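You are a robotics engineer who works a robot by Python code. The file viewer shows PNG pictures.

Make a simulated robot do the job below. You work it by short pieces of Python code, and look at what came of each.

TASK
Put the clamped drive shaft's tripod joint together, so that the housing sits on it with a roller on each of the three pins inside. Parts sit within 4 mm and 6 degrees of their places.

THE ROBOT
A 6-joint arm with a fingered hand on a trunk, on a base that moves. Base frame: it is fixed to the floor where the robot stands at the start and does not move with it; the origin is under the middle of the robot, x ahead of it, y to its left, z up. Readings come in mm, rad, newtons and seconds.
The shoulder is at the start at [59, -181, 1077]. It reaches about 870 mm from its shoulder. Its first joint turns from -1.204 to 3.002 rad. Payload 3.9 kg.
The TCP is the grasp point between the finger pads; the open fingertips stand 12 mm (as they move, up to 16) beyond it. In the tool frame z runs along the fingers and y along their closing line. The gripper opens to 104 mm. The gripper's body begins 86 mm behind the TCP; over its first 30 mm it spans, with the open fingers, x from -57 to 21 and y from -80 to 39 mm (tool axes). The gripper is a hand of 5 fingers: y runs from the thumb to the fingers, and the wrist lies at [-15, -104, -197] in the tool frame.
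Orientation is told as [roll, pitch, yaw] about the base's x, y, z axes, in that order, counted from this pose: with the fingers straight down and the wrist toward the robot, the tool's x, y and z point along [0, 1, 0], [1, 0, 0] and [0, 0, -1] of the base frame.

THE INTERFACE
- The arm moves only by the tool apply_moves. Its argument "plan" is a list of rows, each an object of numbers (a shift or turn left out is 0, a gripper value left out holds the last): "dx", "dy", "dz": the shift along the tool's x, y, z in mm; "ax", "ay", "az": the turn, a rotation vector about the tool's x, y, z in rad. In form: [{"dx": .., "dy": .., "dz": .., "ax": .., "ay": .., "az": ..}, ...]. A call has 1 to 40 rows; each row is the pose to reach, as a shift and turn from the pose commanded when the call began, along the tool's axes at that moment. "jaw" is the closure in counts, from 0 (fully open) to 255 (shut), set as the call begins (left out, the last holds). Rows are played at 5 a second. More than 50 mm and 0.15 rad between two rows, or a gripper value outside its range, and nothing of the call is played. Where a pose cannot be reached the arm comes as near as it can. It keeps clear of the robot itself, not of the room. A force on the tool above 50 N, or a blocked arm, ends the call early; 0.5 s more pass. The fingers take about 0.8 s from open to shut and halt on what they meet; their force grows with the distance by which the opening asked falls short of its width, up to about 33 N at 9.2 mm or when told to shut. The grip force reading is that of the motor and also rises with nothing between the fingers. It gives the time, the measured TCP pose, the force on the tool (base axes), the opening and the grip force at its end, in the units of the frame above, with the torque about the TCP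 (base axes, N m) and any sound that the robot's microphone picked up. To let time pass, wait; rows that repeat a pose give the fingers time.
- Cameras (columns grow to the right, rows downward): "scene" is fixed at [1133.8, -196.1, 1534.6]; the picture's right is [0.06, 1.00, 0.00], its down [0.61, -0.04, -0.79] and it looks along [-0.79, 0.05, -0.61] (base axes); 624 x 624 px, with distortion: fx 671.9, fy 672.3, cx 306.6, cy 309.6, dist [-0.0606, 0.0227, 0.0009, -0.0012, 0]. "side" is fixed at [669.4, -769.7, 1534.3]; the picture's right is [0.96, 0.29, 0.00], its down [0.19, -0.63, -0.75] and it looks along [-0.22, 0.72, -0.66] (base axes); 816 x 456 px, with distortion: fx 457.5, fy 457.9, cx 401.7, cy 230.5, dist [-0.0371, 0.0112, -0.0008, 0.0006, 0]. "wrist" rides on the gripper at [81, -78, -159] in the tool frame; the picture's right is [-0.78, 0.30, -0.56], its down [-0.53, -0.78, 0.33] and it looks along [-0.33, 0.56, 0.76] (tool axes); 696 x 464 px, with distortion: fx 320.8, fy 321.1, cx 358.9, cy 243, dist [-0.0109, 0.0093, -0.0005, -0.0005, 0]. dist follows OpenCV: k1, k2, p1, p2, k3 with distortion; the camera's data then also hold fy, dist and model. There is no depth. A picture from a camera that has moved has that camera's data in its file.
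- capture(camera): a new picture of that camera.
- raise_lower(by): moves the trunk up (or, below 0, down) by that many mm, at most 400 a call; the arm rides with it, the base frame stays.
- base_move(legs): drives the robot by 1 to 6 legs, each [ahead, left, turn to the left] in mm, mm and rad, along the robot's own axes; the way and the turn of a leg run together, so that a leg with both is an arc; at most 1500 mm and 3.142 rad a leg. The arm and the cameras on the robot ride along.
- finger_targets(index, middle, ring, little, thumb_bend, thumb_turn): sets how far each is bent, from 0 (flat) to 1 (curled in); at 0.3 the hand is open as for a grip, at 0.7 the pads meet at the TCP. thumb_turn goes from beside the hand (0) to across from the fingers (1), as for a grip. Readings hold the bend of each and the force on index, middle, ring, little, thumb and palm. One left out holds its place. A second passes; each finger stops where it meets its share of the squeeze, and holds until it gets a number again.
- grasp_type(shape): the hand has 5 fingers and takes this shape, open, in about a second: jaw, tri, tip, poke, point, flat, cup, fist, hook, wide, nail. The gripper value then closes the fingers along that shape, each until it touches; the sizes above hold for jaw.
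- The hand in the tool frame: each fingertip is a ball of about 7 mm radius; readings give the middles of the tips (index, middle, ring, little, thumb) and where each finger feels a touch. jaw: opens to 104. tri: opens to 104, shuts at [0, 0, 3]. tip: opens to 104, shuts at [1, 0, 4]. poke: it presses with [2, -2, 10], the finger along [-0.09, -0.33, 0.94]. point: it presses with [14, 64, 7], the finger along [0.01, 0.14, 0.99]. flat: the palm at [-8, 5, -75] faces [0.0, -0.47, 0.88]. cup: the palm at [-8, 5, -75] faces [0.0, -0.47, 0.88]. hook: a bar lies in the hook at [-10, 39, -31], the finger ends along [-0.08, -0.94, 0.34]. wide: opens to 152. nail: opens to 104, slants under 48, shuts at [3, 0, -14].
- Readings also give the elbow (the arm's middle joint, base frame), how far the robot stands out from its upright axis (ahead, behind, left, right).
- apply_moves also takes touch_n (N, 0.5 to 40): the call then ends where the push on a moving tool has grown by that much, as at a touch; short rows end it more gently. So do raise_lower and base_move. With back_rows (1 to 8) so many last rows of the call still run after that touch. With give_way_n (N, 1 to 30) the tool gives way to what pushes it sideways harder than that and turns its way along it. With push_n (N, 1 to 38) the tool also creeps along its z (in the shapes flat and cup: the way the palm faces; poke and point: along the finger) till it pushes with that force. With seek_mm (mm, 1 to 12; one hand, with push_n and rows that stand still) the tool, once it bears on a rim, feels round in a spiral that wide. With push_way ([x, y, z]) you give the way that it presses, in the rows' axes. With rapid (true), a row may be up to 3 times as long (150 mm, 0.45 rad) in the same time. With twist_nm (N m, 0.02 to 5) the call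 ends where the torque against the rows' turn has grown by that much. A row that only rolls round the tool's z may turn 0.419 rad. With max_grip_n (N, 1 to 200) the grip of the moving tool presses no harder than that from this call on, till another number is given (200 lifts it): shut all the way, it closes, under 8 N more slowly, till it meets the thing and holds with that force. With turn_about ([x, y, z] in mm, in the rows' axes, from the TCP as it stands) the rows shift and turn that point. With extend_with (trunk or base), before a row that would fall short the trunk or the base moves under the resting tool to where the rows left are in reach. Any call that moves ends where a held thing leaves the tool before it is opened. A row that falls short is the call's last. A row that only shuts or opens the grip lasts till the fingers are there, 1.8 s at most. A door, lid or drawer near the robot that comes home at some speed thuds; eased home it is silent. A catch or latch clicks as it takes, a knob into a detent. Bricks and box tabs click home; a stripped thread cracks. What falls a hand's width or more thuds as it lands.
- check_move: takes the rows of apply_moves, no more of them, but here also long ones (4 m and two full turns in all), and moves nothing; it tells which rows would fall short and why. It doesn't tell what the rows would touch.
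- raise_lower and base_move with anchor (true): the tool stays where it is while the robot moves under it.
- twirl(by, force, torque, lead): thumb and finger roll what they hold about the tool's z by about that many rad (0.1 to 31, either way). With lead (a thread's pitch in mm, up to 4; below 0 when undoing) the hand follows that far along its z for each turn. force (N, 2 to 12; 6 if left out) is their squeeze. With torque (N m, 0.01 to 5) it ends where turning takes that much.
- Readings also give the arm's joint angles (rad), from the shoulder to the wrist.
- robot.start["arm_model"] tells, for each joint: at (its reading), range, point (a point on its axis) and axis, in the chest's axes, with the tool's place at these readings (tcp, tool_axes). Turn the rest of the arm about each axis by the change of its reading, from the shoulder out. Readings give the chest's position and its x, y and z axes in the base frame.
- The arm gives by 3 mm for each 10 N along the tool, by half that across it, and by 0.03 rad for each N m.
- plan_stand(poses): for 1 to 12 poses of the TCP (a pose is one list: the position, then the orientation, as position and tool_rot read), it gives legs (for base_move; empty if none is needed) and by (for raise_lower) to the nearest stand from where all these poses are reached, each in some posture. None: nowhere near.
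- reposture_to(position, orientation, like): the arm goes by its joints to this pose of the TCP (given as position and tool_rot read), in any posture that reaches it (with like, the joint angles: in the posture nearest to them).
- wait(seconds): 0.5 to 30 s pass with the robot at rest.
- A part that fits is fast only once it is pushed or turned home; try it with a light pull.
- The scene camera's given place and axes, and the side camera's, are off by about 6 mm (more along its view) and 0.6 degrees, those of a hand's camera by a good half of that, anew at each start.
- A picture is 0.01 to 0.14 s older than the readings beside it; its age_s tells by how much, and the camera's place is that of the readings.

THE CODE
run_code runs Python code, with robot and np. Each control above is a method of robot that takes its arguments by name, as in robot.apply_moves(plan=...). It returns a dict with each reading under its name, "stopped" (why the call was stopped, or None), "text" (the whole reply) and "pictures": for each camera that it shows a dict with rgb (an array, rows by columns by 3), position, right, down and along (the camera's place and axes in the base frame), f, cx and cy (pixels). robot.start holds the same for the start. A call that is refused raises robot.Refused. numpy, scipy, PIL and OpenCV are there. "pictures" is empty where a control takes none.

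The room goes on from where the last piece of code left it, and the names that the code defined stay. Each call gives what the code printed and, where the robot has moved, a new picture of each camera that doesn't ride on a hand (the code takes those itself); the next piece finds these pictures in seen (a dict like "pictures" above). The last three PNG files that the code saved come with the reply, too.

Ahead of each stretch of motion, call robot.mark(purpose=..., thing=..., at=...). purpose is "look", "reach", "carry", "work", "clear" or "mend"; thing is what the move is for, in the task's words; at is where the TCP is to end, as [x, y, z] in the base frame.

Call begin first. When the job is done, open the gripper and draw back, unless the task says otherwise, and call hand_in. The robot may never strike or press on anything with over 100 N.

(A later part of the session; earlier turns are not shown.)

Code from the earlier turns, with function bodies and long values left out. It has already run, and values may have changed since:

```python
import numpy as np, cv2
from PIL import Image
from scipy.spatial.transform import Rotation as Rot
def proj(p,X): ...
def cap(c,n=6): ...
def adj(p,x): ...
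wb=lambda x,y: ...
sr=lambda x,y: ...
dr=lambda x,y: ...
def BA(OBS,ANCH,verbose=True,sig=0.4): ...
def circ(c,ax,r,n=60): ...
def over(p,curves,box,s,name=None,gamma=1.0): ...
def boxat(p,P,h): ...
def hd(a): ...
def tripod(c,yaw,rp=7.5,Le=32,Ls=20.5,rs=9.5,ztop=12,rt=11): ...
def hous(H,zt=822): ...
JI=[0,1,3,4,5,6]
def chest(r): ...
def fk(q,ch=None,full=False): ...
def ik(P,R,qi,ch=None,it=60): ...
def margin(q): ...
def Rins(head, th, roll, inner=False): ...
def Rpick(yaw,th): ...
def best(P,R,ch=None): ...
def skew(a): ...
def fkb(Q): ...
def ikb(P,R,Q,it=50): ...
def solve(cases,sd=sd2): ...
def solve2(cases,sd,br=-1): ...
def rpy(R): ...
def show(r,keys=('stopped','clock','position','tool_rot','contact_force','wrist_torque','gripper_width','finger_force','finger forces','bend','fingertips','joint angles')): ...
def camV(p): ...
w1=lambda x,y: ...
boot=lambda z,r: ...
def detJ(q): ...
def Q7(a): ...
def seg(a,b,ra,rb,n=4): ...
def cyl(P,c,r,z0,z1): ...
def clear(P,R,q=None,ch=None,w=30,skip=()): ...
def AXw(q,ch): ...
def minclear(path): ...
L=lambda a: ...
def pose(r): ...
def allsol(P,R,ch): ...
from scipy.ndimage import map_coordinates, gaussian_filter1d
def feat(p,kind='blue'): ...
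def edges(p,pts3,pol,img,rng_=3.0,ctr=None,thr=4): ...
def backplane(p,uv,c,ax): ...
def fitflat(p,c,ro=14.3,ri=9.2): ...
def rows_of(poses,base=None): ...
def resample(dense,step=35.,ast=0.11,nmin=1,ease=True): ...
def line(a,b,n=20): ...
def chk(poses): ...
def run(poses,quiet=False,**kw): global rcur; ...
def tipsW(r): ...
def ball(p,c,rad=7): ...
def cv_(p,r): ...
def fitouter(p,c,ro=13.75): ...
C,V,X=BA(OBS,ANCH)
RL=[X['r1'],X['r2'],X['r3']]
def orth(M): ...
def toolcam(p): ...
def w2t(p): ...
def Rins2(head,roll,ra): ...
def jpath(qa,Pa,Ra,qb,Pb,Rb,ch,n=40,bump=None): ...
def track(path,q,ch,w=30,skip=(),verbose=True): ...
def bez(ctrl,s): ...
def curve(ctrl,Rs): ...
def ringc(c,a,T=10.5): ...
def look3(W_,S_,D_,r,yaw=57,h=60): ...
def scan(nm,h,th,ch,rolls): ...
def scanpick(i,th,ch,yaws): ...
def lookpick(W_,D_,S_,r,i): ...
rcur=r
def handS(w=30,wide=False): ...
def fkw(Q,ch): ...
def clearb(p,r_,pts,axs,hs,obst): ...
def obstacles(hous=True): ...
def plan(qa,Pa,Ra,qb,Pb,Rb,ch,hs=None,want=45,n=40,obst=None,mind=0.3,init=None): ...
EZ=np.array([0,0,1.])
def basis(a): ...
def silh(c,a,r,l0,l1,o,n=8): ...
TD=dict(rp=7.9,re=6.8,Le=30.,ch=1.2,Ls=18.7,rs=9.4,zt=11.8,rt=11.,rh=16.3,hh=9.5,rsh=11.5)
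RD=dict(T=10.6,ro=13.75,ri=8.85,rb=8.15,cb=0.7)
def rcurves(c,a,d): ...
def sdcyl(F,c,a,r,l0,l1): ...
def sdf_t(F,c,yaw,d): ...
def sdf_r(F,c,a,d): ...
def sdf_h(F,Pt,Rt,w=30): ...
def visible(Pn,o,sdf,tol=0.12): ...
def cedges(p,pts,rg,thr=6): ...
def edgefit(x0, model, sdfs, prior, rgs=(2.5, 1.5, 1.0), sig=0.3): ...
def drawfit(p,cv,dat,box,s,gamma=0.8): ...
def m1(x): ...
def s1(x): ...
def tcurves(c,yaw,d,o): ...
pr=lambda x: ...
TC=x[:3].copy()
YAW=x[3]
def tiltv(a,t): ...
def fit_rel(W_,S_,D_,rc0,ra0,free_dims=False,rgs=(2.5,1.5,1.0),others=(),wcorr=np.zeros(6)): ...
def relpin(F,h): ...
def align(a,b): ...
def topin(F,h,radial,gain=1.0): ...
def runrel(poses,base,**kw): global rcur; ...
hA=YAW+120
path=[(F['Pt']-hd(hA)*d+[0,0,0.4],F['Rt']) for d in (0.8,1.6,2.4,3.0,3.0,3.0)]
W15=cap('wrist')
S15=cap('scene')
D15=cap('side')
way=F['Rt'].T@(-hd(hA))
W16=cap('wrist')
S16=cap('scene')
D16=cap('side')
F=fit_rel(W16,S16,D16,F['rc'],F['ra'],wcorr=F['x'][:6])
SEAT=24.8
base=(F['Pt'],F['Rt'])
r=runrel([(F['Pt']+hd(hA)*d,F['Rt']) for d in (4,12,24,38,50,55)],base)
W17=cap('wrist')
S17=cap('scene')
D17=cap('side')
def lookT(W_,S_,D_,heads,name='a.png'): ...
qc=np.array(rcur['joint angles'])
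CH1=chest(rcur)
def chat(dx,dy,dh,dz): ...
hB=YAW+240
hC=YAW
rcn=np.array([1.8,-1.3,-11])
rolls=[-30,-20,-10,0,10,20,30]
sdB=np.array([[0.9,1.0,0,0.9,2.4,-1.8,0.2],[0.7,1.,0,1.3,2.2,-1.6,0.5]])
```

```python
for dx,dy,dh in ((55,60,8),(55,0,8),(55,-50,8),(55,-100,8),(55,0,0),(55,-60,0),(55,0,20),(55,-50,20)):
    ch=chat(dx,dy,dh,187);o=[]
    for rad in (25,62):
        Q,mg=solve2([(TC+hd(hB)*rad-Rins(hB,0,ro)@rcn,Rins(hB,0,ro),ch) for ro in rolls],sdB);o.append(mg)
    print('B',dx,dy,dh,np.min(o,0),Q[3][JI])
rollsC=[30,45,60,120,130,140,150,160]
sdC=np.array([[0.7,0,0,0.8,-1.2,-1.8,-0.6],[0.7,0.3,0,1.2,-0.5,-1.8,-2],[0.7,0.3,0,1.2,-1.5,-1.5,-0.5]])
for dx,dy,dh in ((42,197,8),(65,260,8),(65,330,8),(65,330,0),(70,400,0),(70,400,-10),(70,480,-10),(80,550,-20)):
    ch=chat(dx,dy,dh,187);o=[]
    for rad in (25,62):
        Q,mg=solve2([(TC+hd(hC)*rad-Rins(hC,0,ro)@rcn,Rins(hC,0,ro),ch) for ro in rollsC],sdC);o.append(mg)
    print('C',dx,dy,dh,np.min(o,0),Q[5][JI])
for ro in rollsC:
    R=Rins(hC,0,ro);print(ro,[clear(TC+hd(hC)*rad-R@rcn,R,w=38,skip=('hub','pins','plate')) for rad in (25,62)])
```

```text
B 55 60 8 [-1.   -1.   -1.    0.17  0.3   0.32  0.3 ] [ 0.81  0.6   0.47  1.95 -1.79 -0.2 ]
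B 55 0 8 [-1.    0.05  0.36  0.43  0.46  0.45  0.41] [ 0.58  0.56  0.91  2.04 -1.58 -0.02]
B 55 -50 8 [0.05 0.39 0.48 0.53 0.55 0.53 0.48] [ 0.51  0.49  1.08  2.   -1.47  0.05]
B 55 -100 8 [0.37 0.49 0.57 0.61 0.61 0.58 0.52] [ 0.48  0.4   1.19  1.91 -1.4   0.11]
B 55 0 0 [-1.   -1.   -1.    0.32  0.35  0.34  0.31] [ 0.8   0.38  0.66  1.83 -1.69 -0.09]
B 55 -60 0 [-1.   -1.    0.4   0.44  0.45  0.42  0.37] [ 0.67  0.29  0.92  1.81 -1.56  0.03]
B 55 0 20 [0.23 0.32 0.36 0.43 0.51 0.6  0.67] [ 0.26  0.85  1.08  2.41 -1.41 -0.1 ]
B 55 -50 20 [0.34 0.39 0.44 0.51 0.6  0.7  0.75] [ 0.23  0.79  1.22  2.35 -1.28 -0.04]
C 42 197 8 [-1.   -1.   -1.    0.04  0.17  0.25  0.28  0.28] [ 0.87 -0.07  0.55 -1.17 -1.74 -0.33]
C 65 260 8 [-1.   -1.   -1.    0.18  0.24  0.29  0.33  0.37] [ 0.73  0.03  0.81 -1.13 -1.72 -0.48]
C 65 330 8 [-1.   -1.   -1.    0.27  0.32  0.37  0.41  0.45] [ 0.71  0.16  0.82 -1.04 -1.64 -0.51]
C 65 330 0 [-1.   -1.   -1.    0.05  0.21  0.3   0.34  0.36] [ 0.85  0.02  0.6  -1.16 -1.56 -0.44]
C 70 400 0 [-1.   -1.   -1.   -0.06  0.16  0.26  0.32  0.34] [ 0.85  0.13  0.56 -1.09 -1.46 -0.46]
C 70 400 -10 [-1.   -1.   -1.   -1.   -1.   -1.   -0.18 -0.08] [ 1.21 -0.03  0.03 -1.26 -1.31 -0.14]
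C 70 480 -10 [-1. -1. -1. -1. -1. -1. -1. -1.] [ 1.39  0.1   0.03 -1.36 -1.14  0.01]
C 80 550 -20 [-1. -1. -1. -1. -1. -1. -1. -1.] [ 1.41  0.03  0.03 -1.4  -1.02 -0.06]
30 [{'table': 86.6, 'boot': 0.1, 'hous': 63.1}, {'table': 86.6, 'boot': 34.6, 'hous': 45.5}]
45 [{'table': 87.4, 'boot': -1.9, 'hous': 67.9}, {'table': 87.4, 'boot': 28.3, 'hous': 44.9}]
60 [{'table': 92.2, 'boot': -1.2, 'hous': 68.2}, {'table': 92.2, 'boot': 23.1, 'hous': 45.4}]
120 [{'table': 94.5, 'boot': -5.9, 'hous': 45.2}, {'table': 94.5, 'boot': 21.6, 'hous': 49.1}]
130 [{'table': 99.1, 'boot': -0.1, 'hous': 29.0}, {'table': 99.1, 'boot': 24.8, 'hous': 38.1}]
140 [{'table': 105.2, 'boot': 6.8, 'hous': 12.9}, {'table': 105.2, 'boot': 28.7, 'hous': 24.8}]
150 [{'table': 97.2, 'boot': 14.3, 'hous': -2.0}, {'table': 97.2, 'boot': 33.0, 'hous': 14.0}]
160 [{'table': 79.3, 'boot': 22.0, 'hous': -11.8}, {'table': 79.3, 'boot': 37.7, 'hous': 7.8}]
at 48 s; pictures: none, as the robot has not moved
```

```python
chB=chat(52,-18,7.85,187)
GN=np.array([1.5,-0.4,-12])
scanpick(1,0,chB,[-30,-15,0,15,30,45]);scanpick(0,0,chB,[-30,-15,0,15,30,45])
RB=Rins(hB,0,5);PB=TC+hd(hB)*62-RB@rcn;qB,e=ik(PB,RB,sdB[1],chB);print(qB,e)
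for y in (0,15,30):
    R=Rpick(y,0);P=np.r_[RL[1][:2],870]
    q,e=ik(P,R,Q7([0.1,0.6,1.4,0.8,-0.9,-0.1]),chB);print(y,q[JI],e)
    if e<1e-3:
      for s in np.linspace(0,1,9):
        qq=qc+(q-qc)*s;p,r_=fk(qq,chB);c=clear(p,r_,qq,chB,40);print('   ',p.round(),'z',r_[:,2],round(detJ(qq),2),min(c,key=c.get),min(c.values()))
```

```text
r 2 th 0 yaw -30 [ 0.2  0.2  1.6 -0.2 -1.2  0.7] m 0.58 det -1.19 pins 4.3
   r 2 th 0 yaw -15 [ 0.2  0.3  1.6 -0.  -1.2  0.4] m 0.66 det -1.09 pins 20.7
   r 2 th 0 yaw 0 [ 0.2  0.3  1.6  0.2 -1.1  0.2] m 0.74 det -1.04 pins 46.5
   r 2 th 0 yaw 15 [ 0.2  0.7  1.4 -2.3  1.   2.8] m 0.18 det 1.0 plate 61.3
   r 2 th 0 yaw 15 [ 0.2  0.4  1.6  0.5 -1.1 -0.1] m 0.82 det -1.02 plate 61.3
   r 2 th 0 yaw 30 [ 0.2  0.7  1.2 -2.1  1.   2.4] m 0.58 det 1.09 plate 47.4
   r 2 th 0 yaw 30 [ 0.2  0.5  1.6  0.7 -1.2 -0.4] m 0.84 det -1.04 plate 47.4
   r 2 th 0 yaw 45 [ 0.3  0.6  1.1 -2.   1.1  2.1] m 0.88 det 1.21 plate 34.5
   r 2 th 0 yaw 45 [ 0.3  0.5  1.5  0.9 -1.3 -0.7] m 0.75 det -1.09 plate 34.5
   r 1 th 0 yaw -30 [ 0.   0.1  1.8 -0.3 -1.3  0.7] m 0.46 det -0.99 pins 15.6
   r 1 th 0 yaw -15 [-0.   0.1  1.9 -0.1 -1.2  0.5] m 0.54 det -0.9 plate 31.7
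   r 1 th 0 yaw 0 [-0.   0.7  1.8 -2.6  1.1 -2.8] m 0.16 det 0.83 plate 19.8
   r 1 th 0 yaw 0 [-0.   0.2  1.9  0.1 -1.2  0.2] m 0.61 det -0.84 plate 19.8
   r 1 th 0 yaw 15 [-0.   0.4  1.9  0.4 -1.2 -0. ] m 0.61 det -0.81 plate 7.7
   r 1 th 0 yaw 30 [ 0.   0.7  1.6 -2.1  1.   2.7] m 0.35 det 0.86 plate -1.8
   r 1 th 0 yaw 30 [-0.   0.5  1.9  0.6 -1.2 -0.3] m 0.64 det -0.82 plate -1.8
   r 1 th 0 yaw 45 [ 0.1  0.7  1.4 -2.   1.1  2.3] m 0.73 det 1.01 plate -9.4
   r 1 th 0 yaw 45 [ 0.   0.5  1.8  0.9 -1.2 -0.5] m 0.7 det -0.86 plate -9.4
[ 0.55  0.54  0.    1.01  1.98 -1.53  0.11] 6.568713434171115e-06
0 [ 0.18  0.39  1.78  0.27 -1.3   0.22] 1.3008880072067895e-06
    [ 504. -344.  982.] z [0.99 0.   0.12] 0.62 table 50.9
    [ 546. -292. 1002.] z [0.96 0.26 0.09] 0.45 table 47.9
    [ 577. -242. 1003.] z [ 0.88  0.47 -0.03] 0.22 pins 49.3
    [ 597. -204.  987.] z [ 0.78  0.59 -0.23] -0.03 pins 21.7
    [ 610. -185.  959.] z [ 0.65  0.6  -0.45] -0.29 boot 1.9
    [ 617. -187.  925.] z [ 0.52  0.53 -0.67] -0.52 boot 10.3
    [ 617. -211.  895.] z [ 0.36  0.38 -0.85] -0.71 boot 36.5
    [ 609. -252.  875.] z [ 0.19  0.19 -0.96] -0.84 plate 46.7
    [ 590. -302.  870.] z [ 0. -0. -1.] -0.93 pins 54.8
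15 [ 0.19  0.48  1.77  0.52 -1.27 -0.03] 3.5848805396827286e-07
    [ 504. -344.  982.] z [0.99 0.   0.12] 0.62 table 50.9
    [ 548. -294.  998.] z [0.96 0.25 0.07] 0.46 table 47.6
    [ 579. -247.  999.] z [ 0.89  0.45 -0.05] 0.24 pins 53.5
    [ 600. -211.  985.] z [ 0.78  0.57 -0.24] -0.01 boot 26.8
    [ 612. -191.  959.] z [ 0.66  0.6  -0.46] -0.26 boot 8.7
    [ 618. -192.  927.] z [ 0.52  0.53 -0.67] -0.49 boot 18.4
    [ 616. -213.  898.] z [ 0.36  0.39 -0.85] -0.69 boot 43.0
    [ 608. -252.  877.] z [ 0.19  0.2  -0.96] -0.82 plate 50.9
    [ 590. -302.  870.] z [ 0.  0. -1.] -0.9 table 55.8
30 [ 0.22  0.55  1.72  0.76 -1.28 -0.3 ] 9.747038387892142e-05
    [ 504. -344.  982.] z [0.99 0.   0.12] 0.62 table 50.9
    [ 551. -296.  994.] z [0.97 0.25 0.05] 0.47 table 46.7
    [ 584. -251.  992.] z [ 0.89  0.44 -0.09] 0.25 boot 54.0
    [ 606. -216.  977.] z [ 0.79  0.55 -0.27] 0.01 boot 26.7
    [ 618. -197.  953.] z [ 0.66  0.58 -0.48] -0.25 boot 15.9
    [ 622. -197.  924.] z [ 0.51  0.52 -0.69] -0.49 boot 27.1
    [ 619. -216.  896.] z [ 0.35  0.38 -0.85] -0.7 plate 46.1
    [ 609. -253.  876.] z [ 0.18  0.2  -0.96] -0.84 table 53.0
    [ 590. -302.  870.] z [ 0. -0. -1.] -0.92 table 55.8
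at 48 s; pictures: none, as the robot has not moved
```

```python
hsN=handS(40)
def linclear(qa,qb,ch,hs=None,n=25):
    Q=qa+(qb-qa)*np.linspace(0,1,n)[:,None];p,r_,pts,axs=fkw(Q,ch);return clearb(p,r_,pts,axs,hsN if hs is None else hs,obstacles()),p
for by in (-18,-60):
  ch=chat(50,by,7.85,187)
  for y in (15,30,45):
    for off in ((0,0,870),(0,-20,900),(0,-40,910),(-20,-40,900),(0,-60,920)):
        R=Rpick(y,0);P=np.r_[RL[1][:2],0]+off
        q,e=ik(P,R,Q7([0.2,0.5,1.6,0.7,-1.2,-0.3]),ch);cl,p=linclear(qc,q,ch)
        print(by,y,off,q[JI],round(e,4),cl.min().round(),np.linalg.norm(np.diff(p,axis=0),axis=1).sum().round())
```

```text
-18 15 (0, 0, 870) [ 0.19  0.48  1.76  0.52 -1.27 -0.03] 0.0 9.0 373.0
-18 15 (0, -20, 900) [ 0.2   0.58  1.8   0.61 -1.3   0.01] 0.0 17.0 373.0
-18 15 (0, -40, 910) [ 0.19  0.66  1.8   0.69 -1.28  0.02] 0.0 27.0 372.0
-18 15 (-20, -40, 900) [ 0.1   0.7   1.86  0.7  -1.23  0.07] 0.0 28.0 368.0
-18 15 (0, -60, 920) [ 0.19  0.74  1.79  0.76 -1.25  0.03] 0.0 35.0 370.0
-18 30 (0, 0, 870) [ 0.23  0.55  1.71  0.76 -1.28 -0.31] 0.0 16.0 362.0
-18 30 (0, -20, 900) [ 0.24  0.65  1.74  0.85 -1.3  -0.27] 0.0 22.0 361.0
-18 30 (0, -40, 910) [ 0.23  0.72  1.73  0.92 -1.28 -0.27] 0.0 31.0 359.0
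-18 30 (-20, -40, 900) [ 0.14  0.77  1.8   0.95 -1.22 -0.23] 0.0 33.0 353.0
-18 30 (0, -60, 920) [ 0.23  0.79  1.71  0.99 -1.26 -0.28] 0.0 40.0 357.0
-18 45 (0, 0, 870) [ 0.3   0.58  1.62  0.96 -1.35 -0.6 ] 0.0 22.0 359.0
-18 45 (0, -20, 900) [ 0.31  0.67  1.65  1.04 -1.38 -0.57] 0.0 26.0 358.0
-18 45 (0, -40, 910) [ 0.31  0.73  1.63  1.11 -1.37 -0.58] 0.0 34.0 358.0
-18 45 (-20, -40, 900) [ 0.22  0.78  1.7   1.14 -1.3  -0.55] 0.0 35.0 351.0
-18 45 (0, -60, 920) [ 0.32  0.79  1.6   1.17 -1.36 -0.6 ] 0.0 42.0 359.0
-60 15 (0, 0, 870) [ 0.22  0.34  1.79  0.39 -1.33 -0.04] 0.0 32.0 375.0
-60 15 (0, -20, 900) [ 0.23  0.43  1.84  0.48 -1.38 -0.  ] 0.0 37.0 376.0
-60 15 (0, -40, 910) [ 0.23  0.52  1.84  0.55 -1.37  0.02] 0.0 46.0 376.0
-60 15 (-20, -40, 900) [ 0.14  0.54  1.9   0.56 -1.33  0.06] 0.0 47.0 376.0
-60 15 (0, -60, 920) [ 0.22  0.6   1.84  0.63 -1.35  0.04] 0.0 49.0 375.0
-60 30 (0, 0, 870) [ 0.25  0.42  1.75  0.63 -1.34 -0.29] 0.0 39.0 367.0
-60 30 (0, -20, 900) [ 0.26  0.51  1.79  0.72 -1.38 -0.25] 0.0 44.0 366.0
-60 30 (0, -40, 910) [ 0.26  0.59  1.79  0.79 -1.36 -0.24] 0.0 48.0 364.0
-60 30 (-20, -40, 900) [ 0.17  0.63  1.85  0.81 -1.31 -0.2 ] 0.0 49.0 362.0
-60 30 (0, -60, 920) [ 0.25  0.67  1.78  0.87 -1.34 -0.23] 0.0 48.0 362.0
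-60 45 (0, 0, 870) [ 0.3   0.47  1.67  0.84 -1.4  -0.56] 0.0 44.0 363.0
-60 45 (0, -20, 900) [ 0.32  0.56  1.71  0.92 -1.43 -0.52] 0.0 47.0 362.0
-60 45 (0, -40, 910) [ 0.32  0.63  1.7   0.99 -1.42 -0.52] 0.0 47.0 360.0
-60 45 (-20, -40, 900) [ 0.23  0.67  1.77  1.02 -1.37 -0.49] 0.0 48.0 357.0
-60 45 (0, -60, 920) [ 0.32  0.69  1.69  1.06 -1.41 -0.53] 0.0 47.0 359.0
at 48 s; pictures: none, as the robot has not moved
```

```python
robot.mark(purpose='reach',thing='second roller',at=[float(RL[1][0]),float(RL[1][1]),814.0])
r=robot.base_move(legs=[[-28,-245,0]]);rcur=r;show(r,('stopped','position','joint angles','robot x, y, heading','contact_force'))
qc=np.array(r['joint angles']);CH1=chest(r)
Rp=Rpick(30,0);Ppre=np.r_[RL[1][:2],0]+[0,-12,885]
q,e=ik(Ppre,Rp,Q7([0.25,0.45,1.75,0.65,-1.34,-0.29]),CH1);cl,p=linclear(qc,q,CH1);print(q,e,cl.round())
assert e<1e-3 and cl.min()>30
r=robot.reposture_to(position=L(Ppre),orientation=L(rpy(Rp)),like=L(q));rcur=r;show(r)
W18=cap('wrist');D18=cap('side',3);S18=cap('scene',3);lookpick(W18,D18,S18,r,1)
Pt,Rt=w2t(W18);f=fitflat(camV(W18),RL[1]);print(f,RL[1],Pt,pose(r)[0])
```

```text
stopped None | position [503.5, -383.3, 977.4] | joint angles [-0.379, 0.295, 0.0, 2.063, 1.508, 0.918, -0.068] | robot x, y, heading [45.0, -59.6, 0.143] | contact_force [-0.2, 0.1, 0.0] | 
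[ 0.25  0.48  0.    1.77  0.68 -1.36 -0.26] 3.188341863658384e-06 [47. 46. 46. 48. 52. 57. 62. 68. 62. 53. 46. 41. 38. 38. 41. 45. 50. 57. 62. 64. 67. 67. 68. 69. 71.]
stopped None | clock 54.9 | position [589.6, -312.3, 884.4] | tool_rot [0.0, 0.0, 0.525] | contact_force [-0.4, 0.0, 0.4] | wrist_torque [0.0, 0.01, -0.01] | gripper_width 38.2 | finger_force 0.1 | finger forces [0.0, 0.0, 0.0, 0.0, 0.0, 0.0] | bend [0.66, 0.93, 0.95, 0.96, 0.44, 1.0] | fingertips [[2.5, 27.0, -14.1], [-8.0, -3.8, -46.6], [-24.9, -7.1, -54.6], [-37.2, -7.7, -62.2], [0.8, -26.9, -15.3]] | joint angles [0.244, 0.483, 0.0, 1.791, 0.684, -1.365, -0.257] | 
(array([ 589.25, -300.97,  830.84]), np.float64(13.924878905693939), np.float64(8.824522372747387), np.float64(0.1779166001765725)) [ 590.32 -301.9   830.84] [ 588.89 -312.7   885.01] [ 589.6 -312.3  884.4]
at 55 s; pictures: scene, side, a.png, b.png
```

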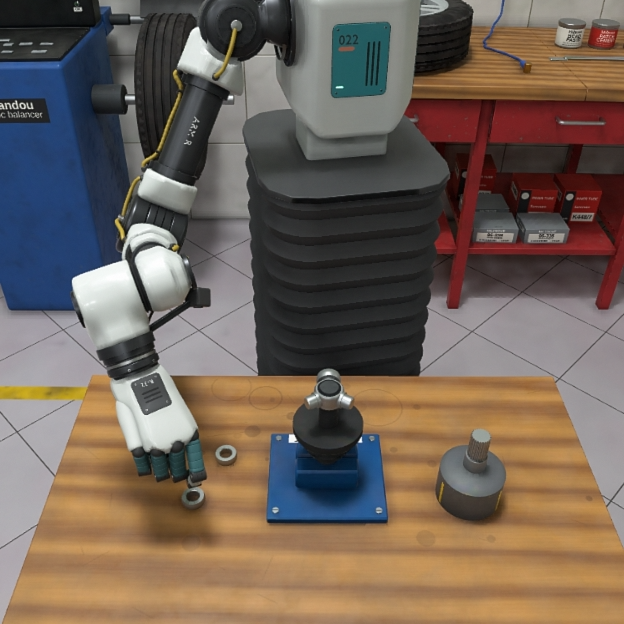

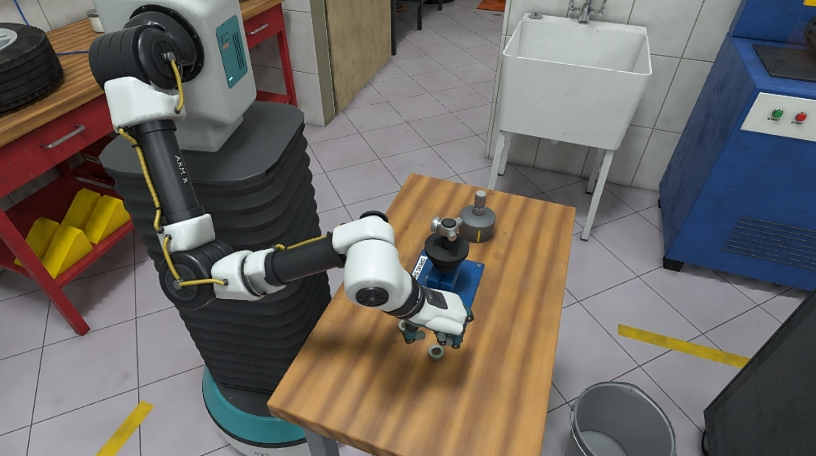

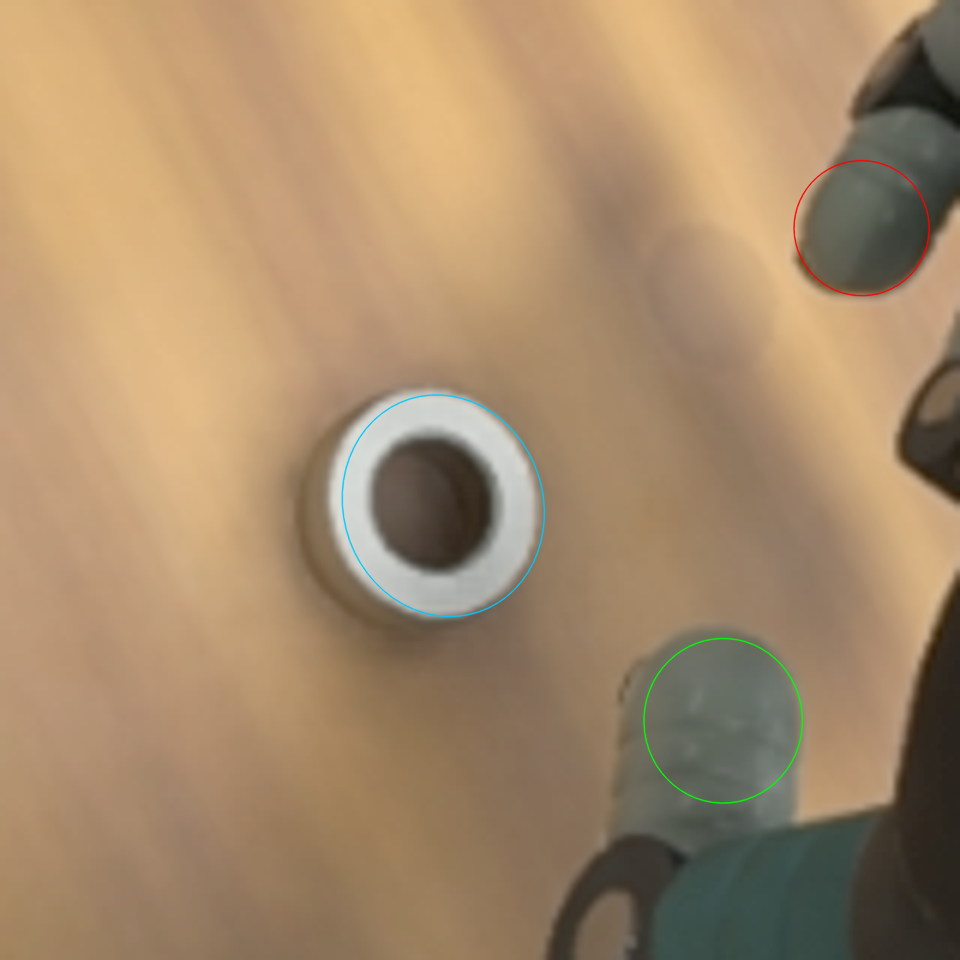

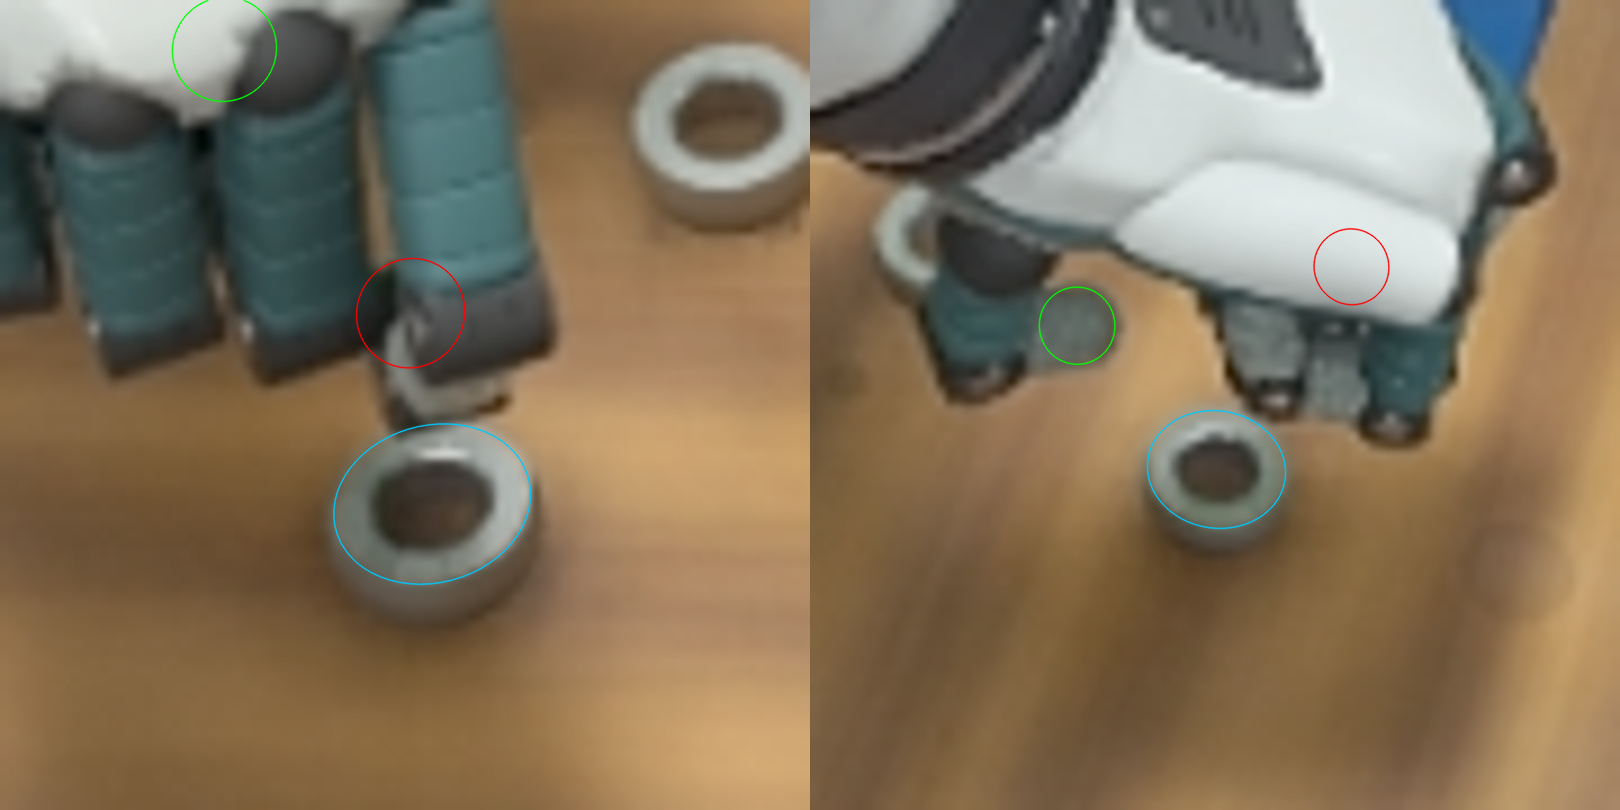

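```python
GN=np.array([1.7,-0.8,0])
def ring_in_tool(W_,zt,c0):
    # top face of a roller on the table, at tool depth zt, from the wrist picture
    tc=toolcam(W_);W_.setdefault('cache',{});tc['cache']=W_['cache']
    def model(x): return [(tc,rcurves(x,EZ,RD))]
    sd_=lambda x:[lambda F_:np.minimum(sdf_r(F_,x,EZ,RD),sdf_h(F_,np.zeros(3),np.eye(3),42))]
    x0=np.r_[c0[:2],zt];x,sd,data=edgefit(x0,model,sd_,lambda x:(x-x0)/np.array([3,3,1.0]),(4,2,1.2))
    Image.fromarray(drawfit(*model(x)[0],data[0],boxat(tc,x,55),8,0.7)).save('a.png');return x
base=(Pt,Rt);Pg=np.r_[(f[0][:2]+RL[1][:2])/2,0]-Rp@GN
path=resample(curve([Pt,np.r_[Pg[:2],860],np.r_[Pg[:2],845],np.r_[Pg[:2],821]],[Rp]*30),step=14)
r=runrel(path,base,jaw=152)
W19=cap('wrist');Pt,Rt=w2t(W19);zc=(Pt[2]+pose(r)[0][2])/2-825.9
x=ring_in_tool(W19,zc,GN);print(zc,x,Pt)
```

```text
clock: 56.4|position: [591.2, -302.6, 821.3]|tool_rot: [0.002, 0.002, 0.519]|contact_force: [-0.6, 1.0, 0.4]|wrist_torque: [0.01, 0.0, -0.01]|gripper_width: 42.4|finger_force: 0.2|finger forces: [0.1, 0.0, 0.0, 0.0, 0.0, 0.0]|fingertips: [[1.5, 28.4, -13.9], [-8.0, -3.8, -46.6], [-24.9, -7.1, -54.6], [-37.2, -7.7, -62.2], [1.9, -29.3, -15.3]]|joint angles: [0.222, 0.386, 0.0, 1.646, 0.609, -1.236, -0.356]
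-4.8392358420196615 [ 2.59 -0.84 -4.66] [ 592.74 -304.26  820.82]
at 56 s; pictures: scene, side, a.png
```

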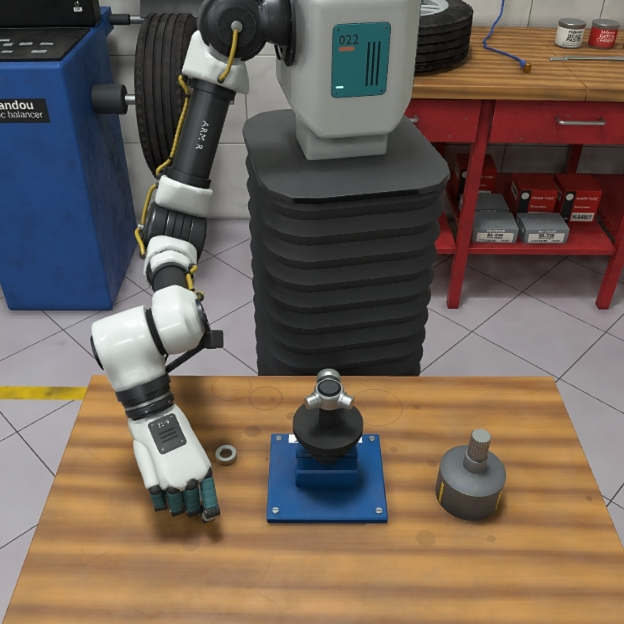

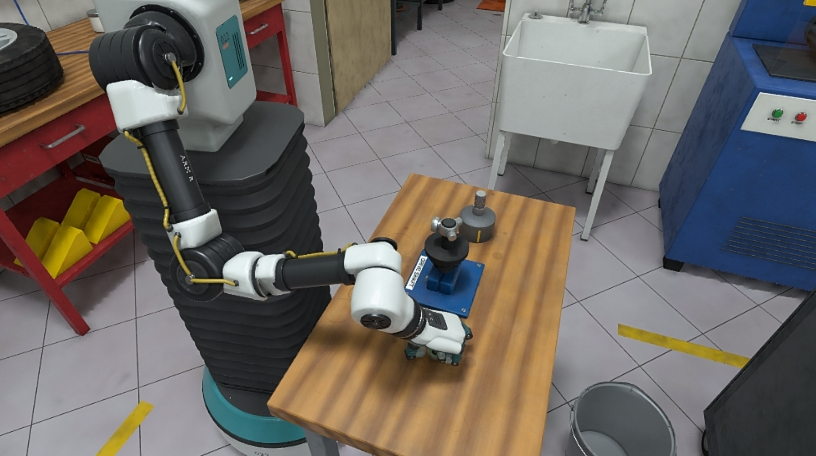

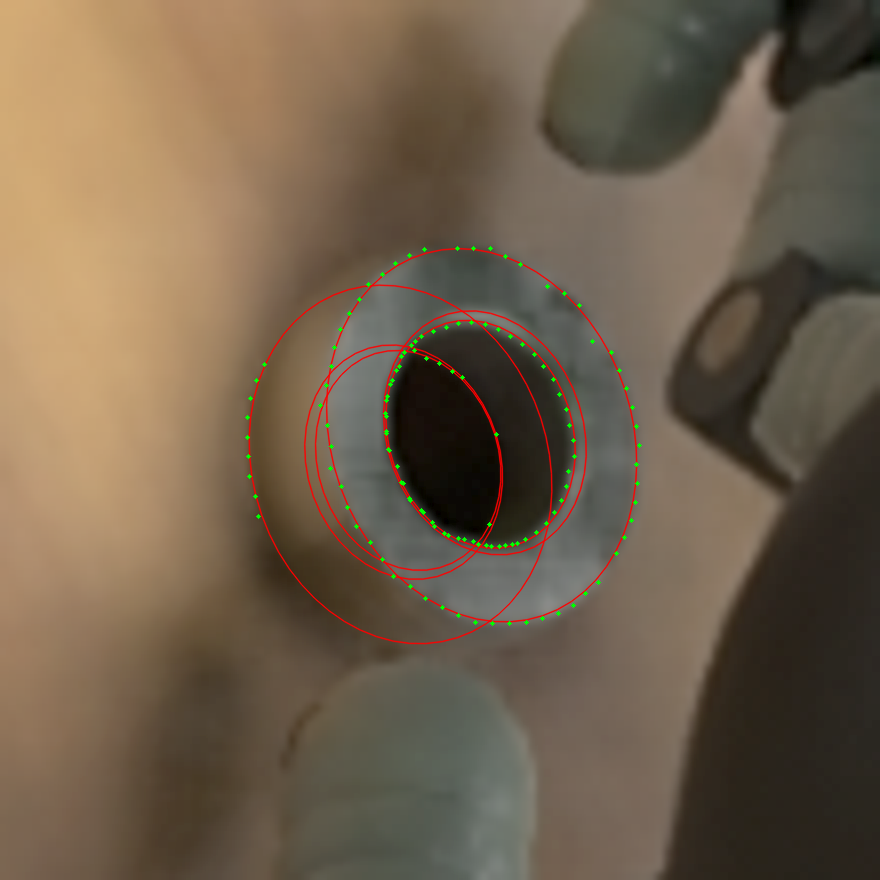

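```python
def grab(x):
    global rcur
    dx=float(x[0]-1.8);dy=float(x[1]+1.2);dz=float(x[2]+10.2)
    r=robot.apply_moves(plan=[dict(dx=dx,dy=dy,dz=dz*0.6),dict(dx=dx,dy=dy,dz=dz),dict(dx=dx,dy=dy,dz=dz)],touch_n=3);show(r,('stopped','position','contact_force','finger forces','touch'))
    r=robot.apply_moves(plan=[{'dz':0}]*3,push_n=3);show(r,('stopped','position','contact_force','finger forces','touch'))
    r=robot.apply_moves(plan=[{'dz':0}]*6,jaw=255,max_grip_n=5,push_n=3);show(r,('stopped','position','contact_force','gripper_width','finger forces','fingertips','touch'));rcur=r
    return r
r=grab(x)
W20=cap('wrist');print(ring_in_tool(W20,-12,[1.8,-1.3]))
```

```text
stopped None | position [592.7, -302.7, 815.4] | contact_force [-0.6, -0.4, 0.3] | finger forces [0.1, 0.0, 0.1, 0.1, 0.1, 0.0] | 
stopped None | position [592.4, -303.6, 813.9] | contact_force [0.2, 0.5, 3.3] | finger forces [2.3, 0.0, 0.1, 0.0, 0.9, 0.0] | touch [[5.1, 24.0, -7.4], None, None, None, [-1.6, -23.1, -7.2]] | 
stopped None | position [591.2, -304.7, 813.2] | contact_force [-0.2, -0.4, 3.3] | gripper_width 25.5 | finger forces [7.6, 0.1, 0.0, 0.1, 5.8, 0.0] | fingertips [[2.8, 16.0, -14.1], [-8.7, -4.1, -51.4], [-25.4, -7.5, -58.4], [-35.8, -8.4, -65.6], [1.1, -24.8, -15.1]] | touch [[4.3, 12.0, -12.2], None, None, None, [1.2, -19.1, -14.5]] | 
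[  2.34  -3.03 -12.36]
at 60 s; pictures: scene, side, a.png
```

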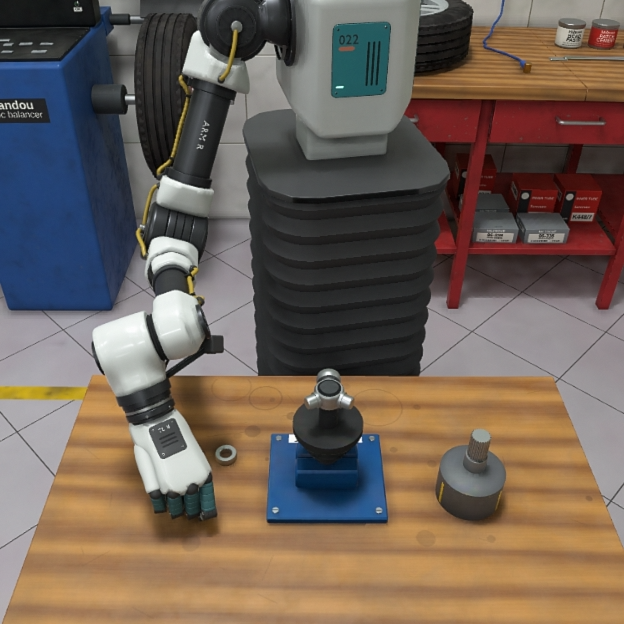

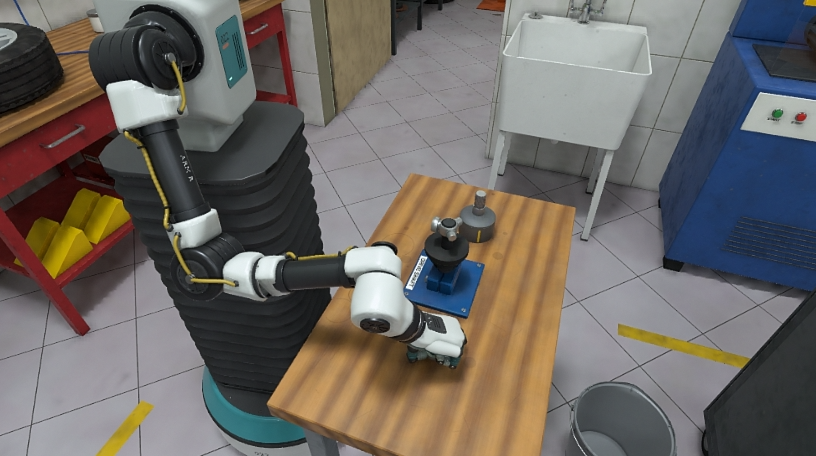

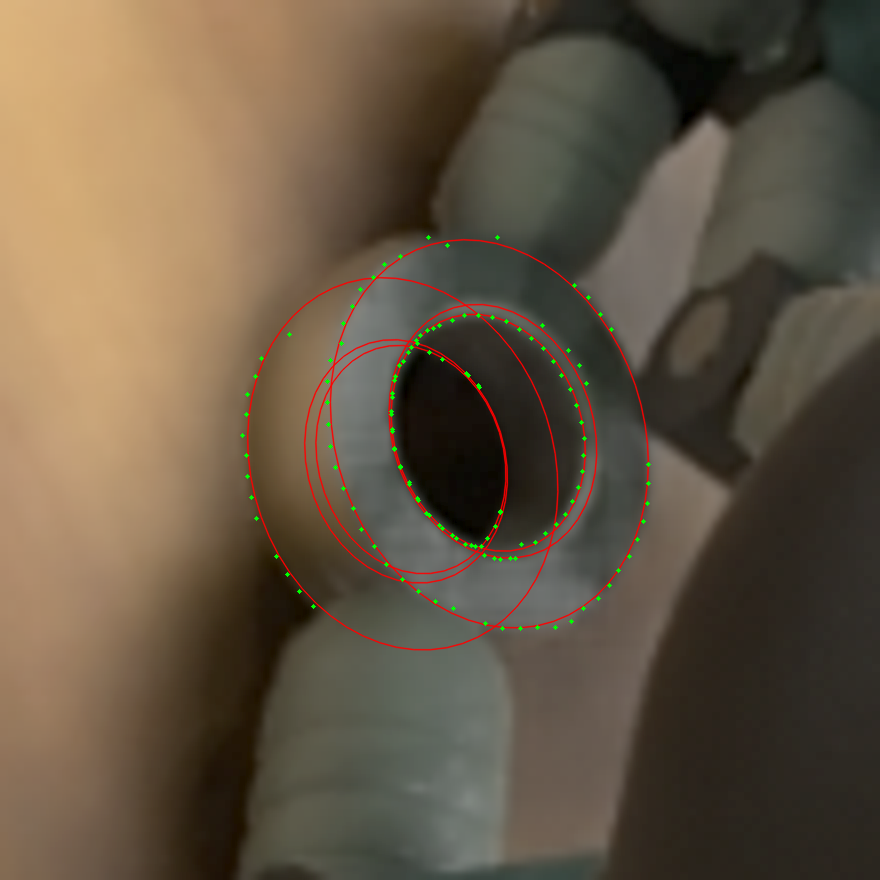

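```python
def inhand(W_,c0,a0=EZ):
    tc=toolcam(W_);W_.setdefault('cache',{});tc['cache']=W_['cache']
    def model(x): return [(tc,rcurves(x[:3],tiltv(a0,x[3:]),RD))]
    sd_=lambda x:[lambda F_:np.minimum(sdf_r(F_,x[:3],tiltv(a0,x[3:]),RD),sdf_h(F_,np.zeros(3),np.eye(3),30))]
    x0=np.r_[c0,0,0];x,sd,data=edgefit(x0,model,sd_,lambda x:(x-x0)/np.array([2,2,1.5,.15,.15]),(3,2,1.2,1))
    Image.fromarray(drawfit(*model(x)[0],data[0],boxat(tc,x[:3],55),8,0.7)).save('a.png');return x[:3],tiltv(a0,x[3:])
robot.mark(purpose='carry',thing='second roller onto its pin',at=L(TC+hd(hB)*13))
r=robot.apply_moves(plan=[{'dz':-z} for z in (3,8,16,24,32)]);rcur=r;show(r,('stopped','position','contact_force','gripper_width','finger forces','fingertips','touch'))
W21=cap('wrist');rc,ra=inhand(W21,[2.2,-2.5,-11.3]);print(rc,ra)
qc=np.array(r['joint angles']);CH1=chest(r);P,R=pose(r)
def Rring(h,ro,ra): return Rins(h,0,ro)@align(ra,EZ)
RB=Rring(hB,0,ra);PB=TC+hd(hB)*58-RB@rc;qB,e=ik(PB,RB,sdB[1],CH1);print(qB,e,margin(qB))
print(clear(TC+hd(hB)*SEAT-RB@rc,RB,w=40))
dense,Q=plan(qc,P,R,qB,PB,RB,CH1);path=resample(dense,step=30,ast=0.125)
print(len(path),[tuple(p.round().astype(int).tolist()) for p,_ in path[::2]]);print(chk(path)[:250])
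```

```text
stopped None | position [591.7, -304.6, 842.0] | contact_force [-0.1, 0.2, -0.1] | gripper_width 24.6 | finger forces [4.9, 0.1, 0.0, 0.1, 4.7, 0.1] | fingertips [[2.8, 16.0, -14.1], [-8.0, -3.1, -57.0], [-24.3, -5.4, -64.1], [-37.1, -6.0, -68.9], [1.3, -24.9, -14.7]] | touch [[3.9, 10.5, -14.3], None, None, None, [0.9, -19.2, -14.2]] | 
[  2.95  -3.32 -12.74] [-0.   -0.01  1.  ]
[ 0.51  0.47  0.    1.1   1.97 -1.44  0.07] 6.357735060123338e-06 0.5677531155992042
{'table': 87.1, 'hub': 9.1, 'pins': -4.9, 'boot': 4.2, 'plate': 78.6, 'hous': 168.3}
cost 3.8 len 188.0 clear [31. 48. 61. 67. 73. 67. 59. 53. 48. 35.] 20.0 det 1.02
14 [(594, -298, 851), (597, -276, 873), (598, -255, 891), (598, -237, 910), (598, -220, 931), (596, -201, 951), (591, -176, 970)]
every row is in reach
fingertips at the last pose, as now bent (base frame): [[608.0, -175.0, 977.0], [611.0, -222.0, 966.0], [612.0, -229.0, 949.0], [613.0, -234.0, 937.0], [573.0, -193.0, 975.0]]
at 61 s; pictures: scene, side, a.png
```

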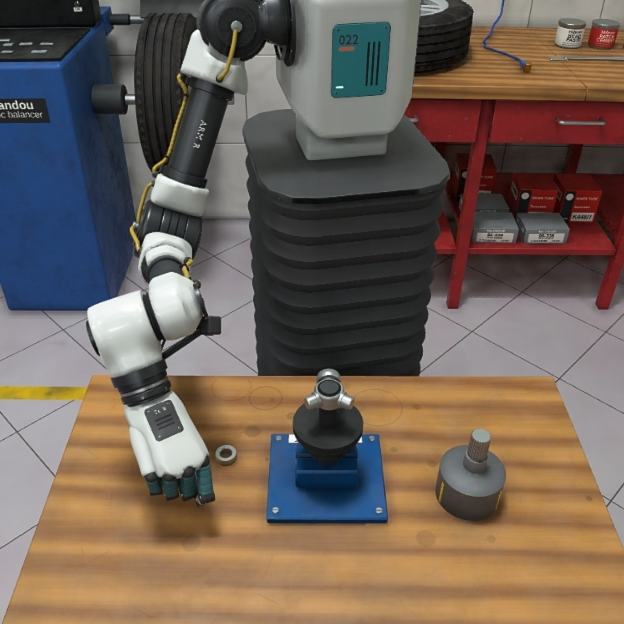

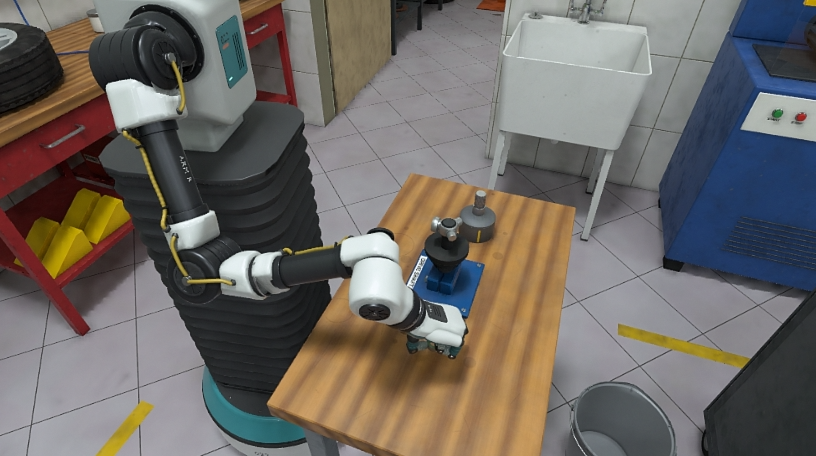

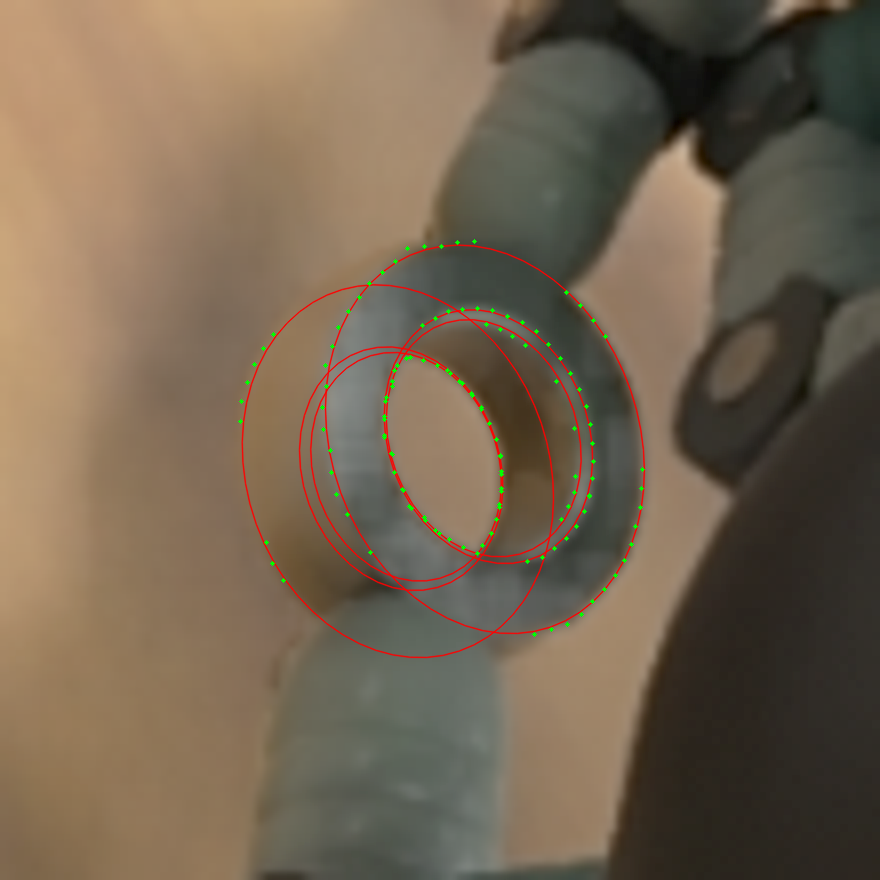

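```python
RB=Rring(hB,-15,ra);PB=TC+hd(hB)*54-RB@rc;qB,e=ik(PB,RB,qB,CH1);print(qB,e,margin(qB),clear(TC+hd(hB)*SEAT-RB@rc,RB,w=40))
dense,Q=plan(qc,P,R,qB,PB,RB,CH1);path=resample(dense,step=28,ast=0.125)
assert e<1e-3
r=runrel(path,(P,R))
W22=cap('wrist');S22=cap('scene');D22=cap('side')
def seedcorr(W_,heads):
    # coarse shift of the wrist view so that the tripod's outlines fall on edges
    w0=camV(W_);Pt,Rt=w2t(W_);cv=tcurves(TC,YAW,TD,w0['position']);allp=np.vstack(list(cv.values()))
    f=lambda F_:np.minimum.reduce([sdf_t(F_,TC,YAW,TD),sdf_r(F_,Pt+Rt@rc,Rt@ra,RD)-1,sdf_h(F_,Pt,Rt)]+[sdf_r(F_,TC+hd(h)*SEAT,hd(h),RD)-0.7 for h in heads])
    vis=visible(allp,w0['position'],f);uv=proj(w0,allp)
    n=np.vstack([(lambda t:np.c_[t[:,1],-t[:,0]]/(np.linalg.norm(t,axis=1,keepdims=True)+1e-9))(np.gradient(proj(w0,c),axis=0)) for c in cv.values()])[vis];uv=uv[vis]
    g=cv2.GaussianBlur(W_['rgb'].astype(np.float32).mean(2),(0,0),0.7);gy,gx=np.gradient(g);bst=None
    for du in np.arange(-6,6.1,0.5):
        for dv in np.arange(-6,6.1,0.5):
            c_=[uv[:,1]+dv,uv[:,0]+du];sc=np.sqrt(np.abs(map_coordinates(gx,c_,order=1)*n[:,0]+map_coordinates(gy,c_,order=1)*n[:,1])).mean()
            if bst is None or sc>bst[0]: bst=(sc,du,dv)
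    D_=np.linalg.norm(TC-w0['position']);print('seed',bst);return np.r_[-bst[1]*D_/321,-bst[2]*D_/321,0,0,0,0]
rc,ra=inhand(W22,rc,ra);print(rc,ra)
F=fit_rel(W22,S22,D22,rc,ra,others=[hA],wcorr=seedcorr(W22,[hA]),rgs=(2,1.5,1,1));relpin(F,hB);print(F['Pt'],pose(r)[0])
```

```text
[ 0.57  0.44  0.    0.92  2.1  -1.52 -0.26] 1.631834921888984e-05 0.48897970983966177 {'table': 61.1, 'hub': 8.5, 'pins': -5.5, 'boot': 7.9, 'plate': 76.7, 'hous': 172.3}
cost 4.0 len 192.0 clear [31. 48. 60. 67. 74. 67. 59. 53. 47. 33.] 16.0 det 1.02
clock: 64.7|position: [587.5, -164.6, 974.5]|tool_rot: [1.575, -0.263, 0.447]|contact_force: [-0.8, 0.5, 0.0]|wrist_torque: [-0.02, 0.02, -0.02]|gripper_width: 24.6|finger_force: 5.1|finger forces: [4.8, 0.0, 0.0, 0.0, 4.8, 0.2]|fingertips: [[2.8, 16.0, -14.1], [-8.0, -3.1, -57.0], [-24.3, -5.4, -64.1], [-37.1, -6.0, -68.9], [1.3, -24.9, -14.7]]|touch: [[3.8, 11.6, -13.2], -, -, -, [1.6, -18.9, -13.6]]|joint angles: [0.548, 0.442, 0.0, 0.977, 2.108, -1.494, -0.241]
[  3.25  -3.87 -13.26] [-0.  0.  1.]
seed (np.float64(4.0883594110925285), np.float64(-1.5), np.float64(1.0))
cam [ 0.95 -0.11  2.29] [-0.03  0.01 -0.01] ring in tool [  2.85  -3.47 -12.54] [0.23 0.23 0.41] [-0.01  0.    1.  ] [0.33 0.4 ] dims [10.9  13.68  8.95  8.38] n [192, 102, 155]
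radial 52.75  side 0.98  up 1.22 | tilt side -1.1 up -0.0 deg
[ 588.02 -164.65  975.12] [ 587.5 -164.6  974.5]
at 65 s; pictures: scene, side, a.png
```

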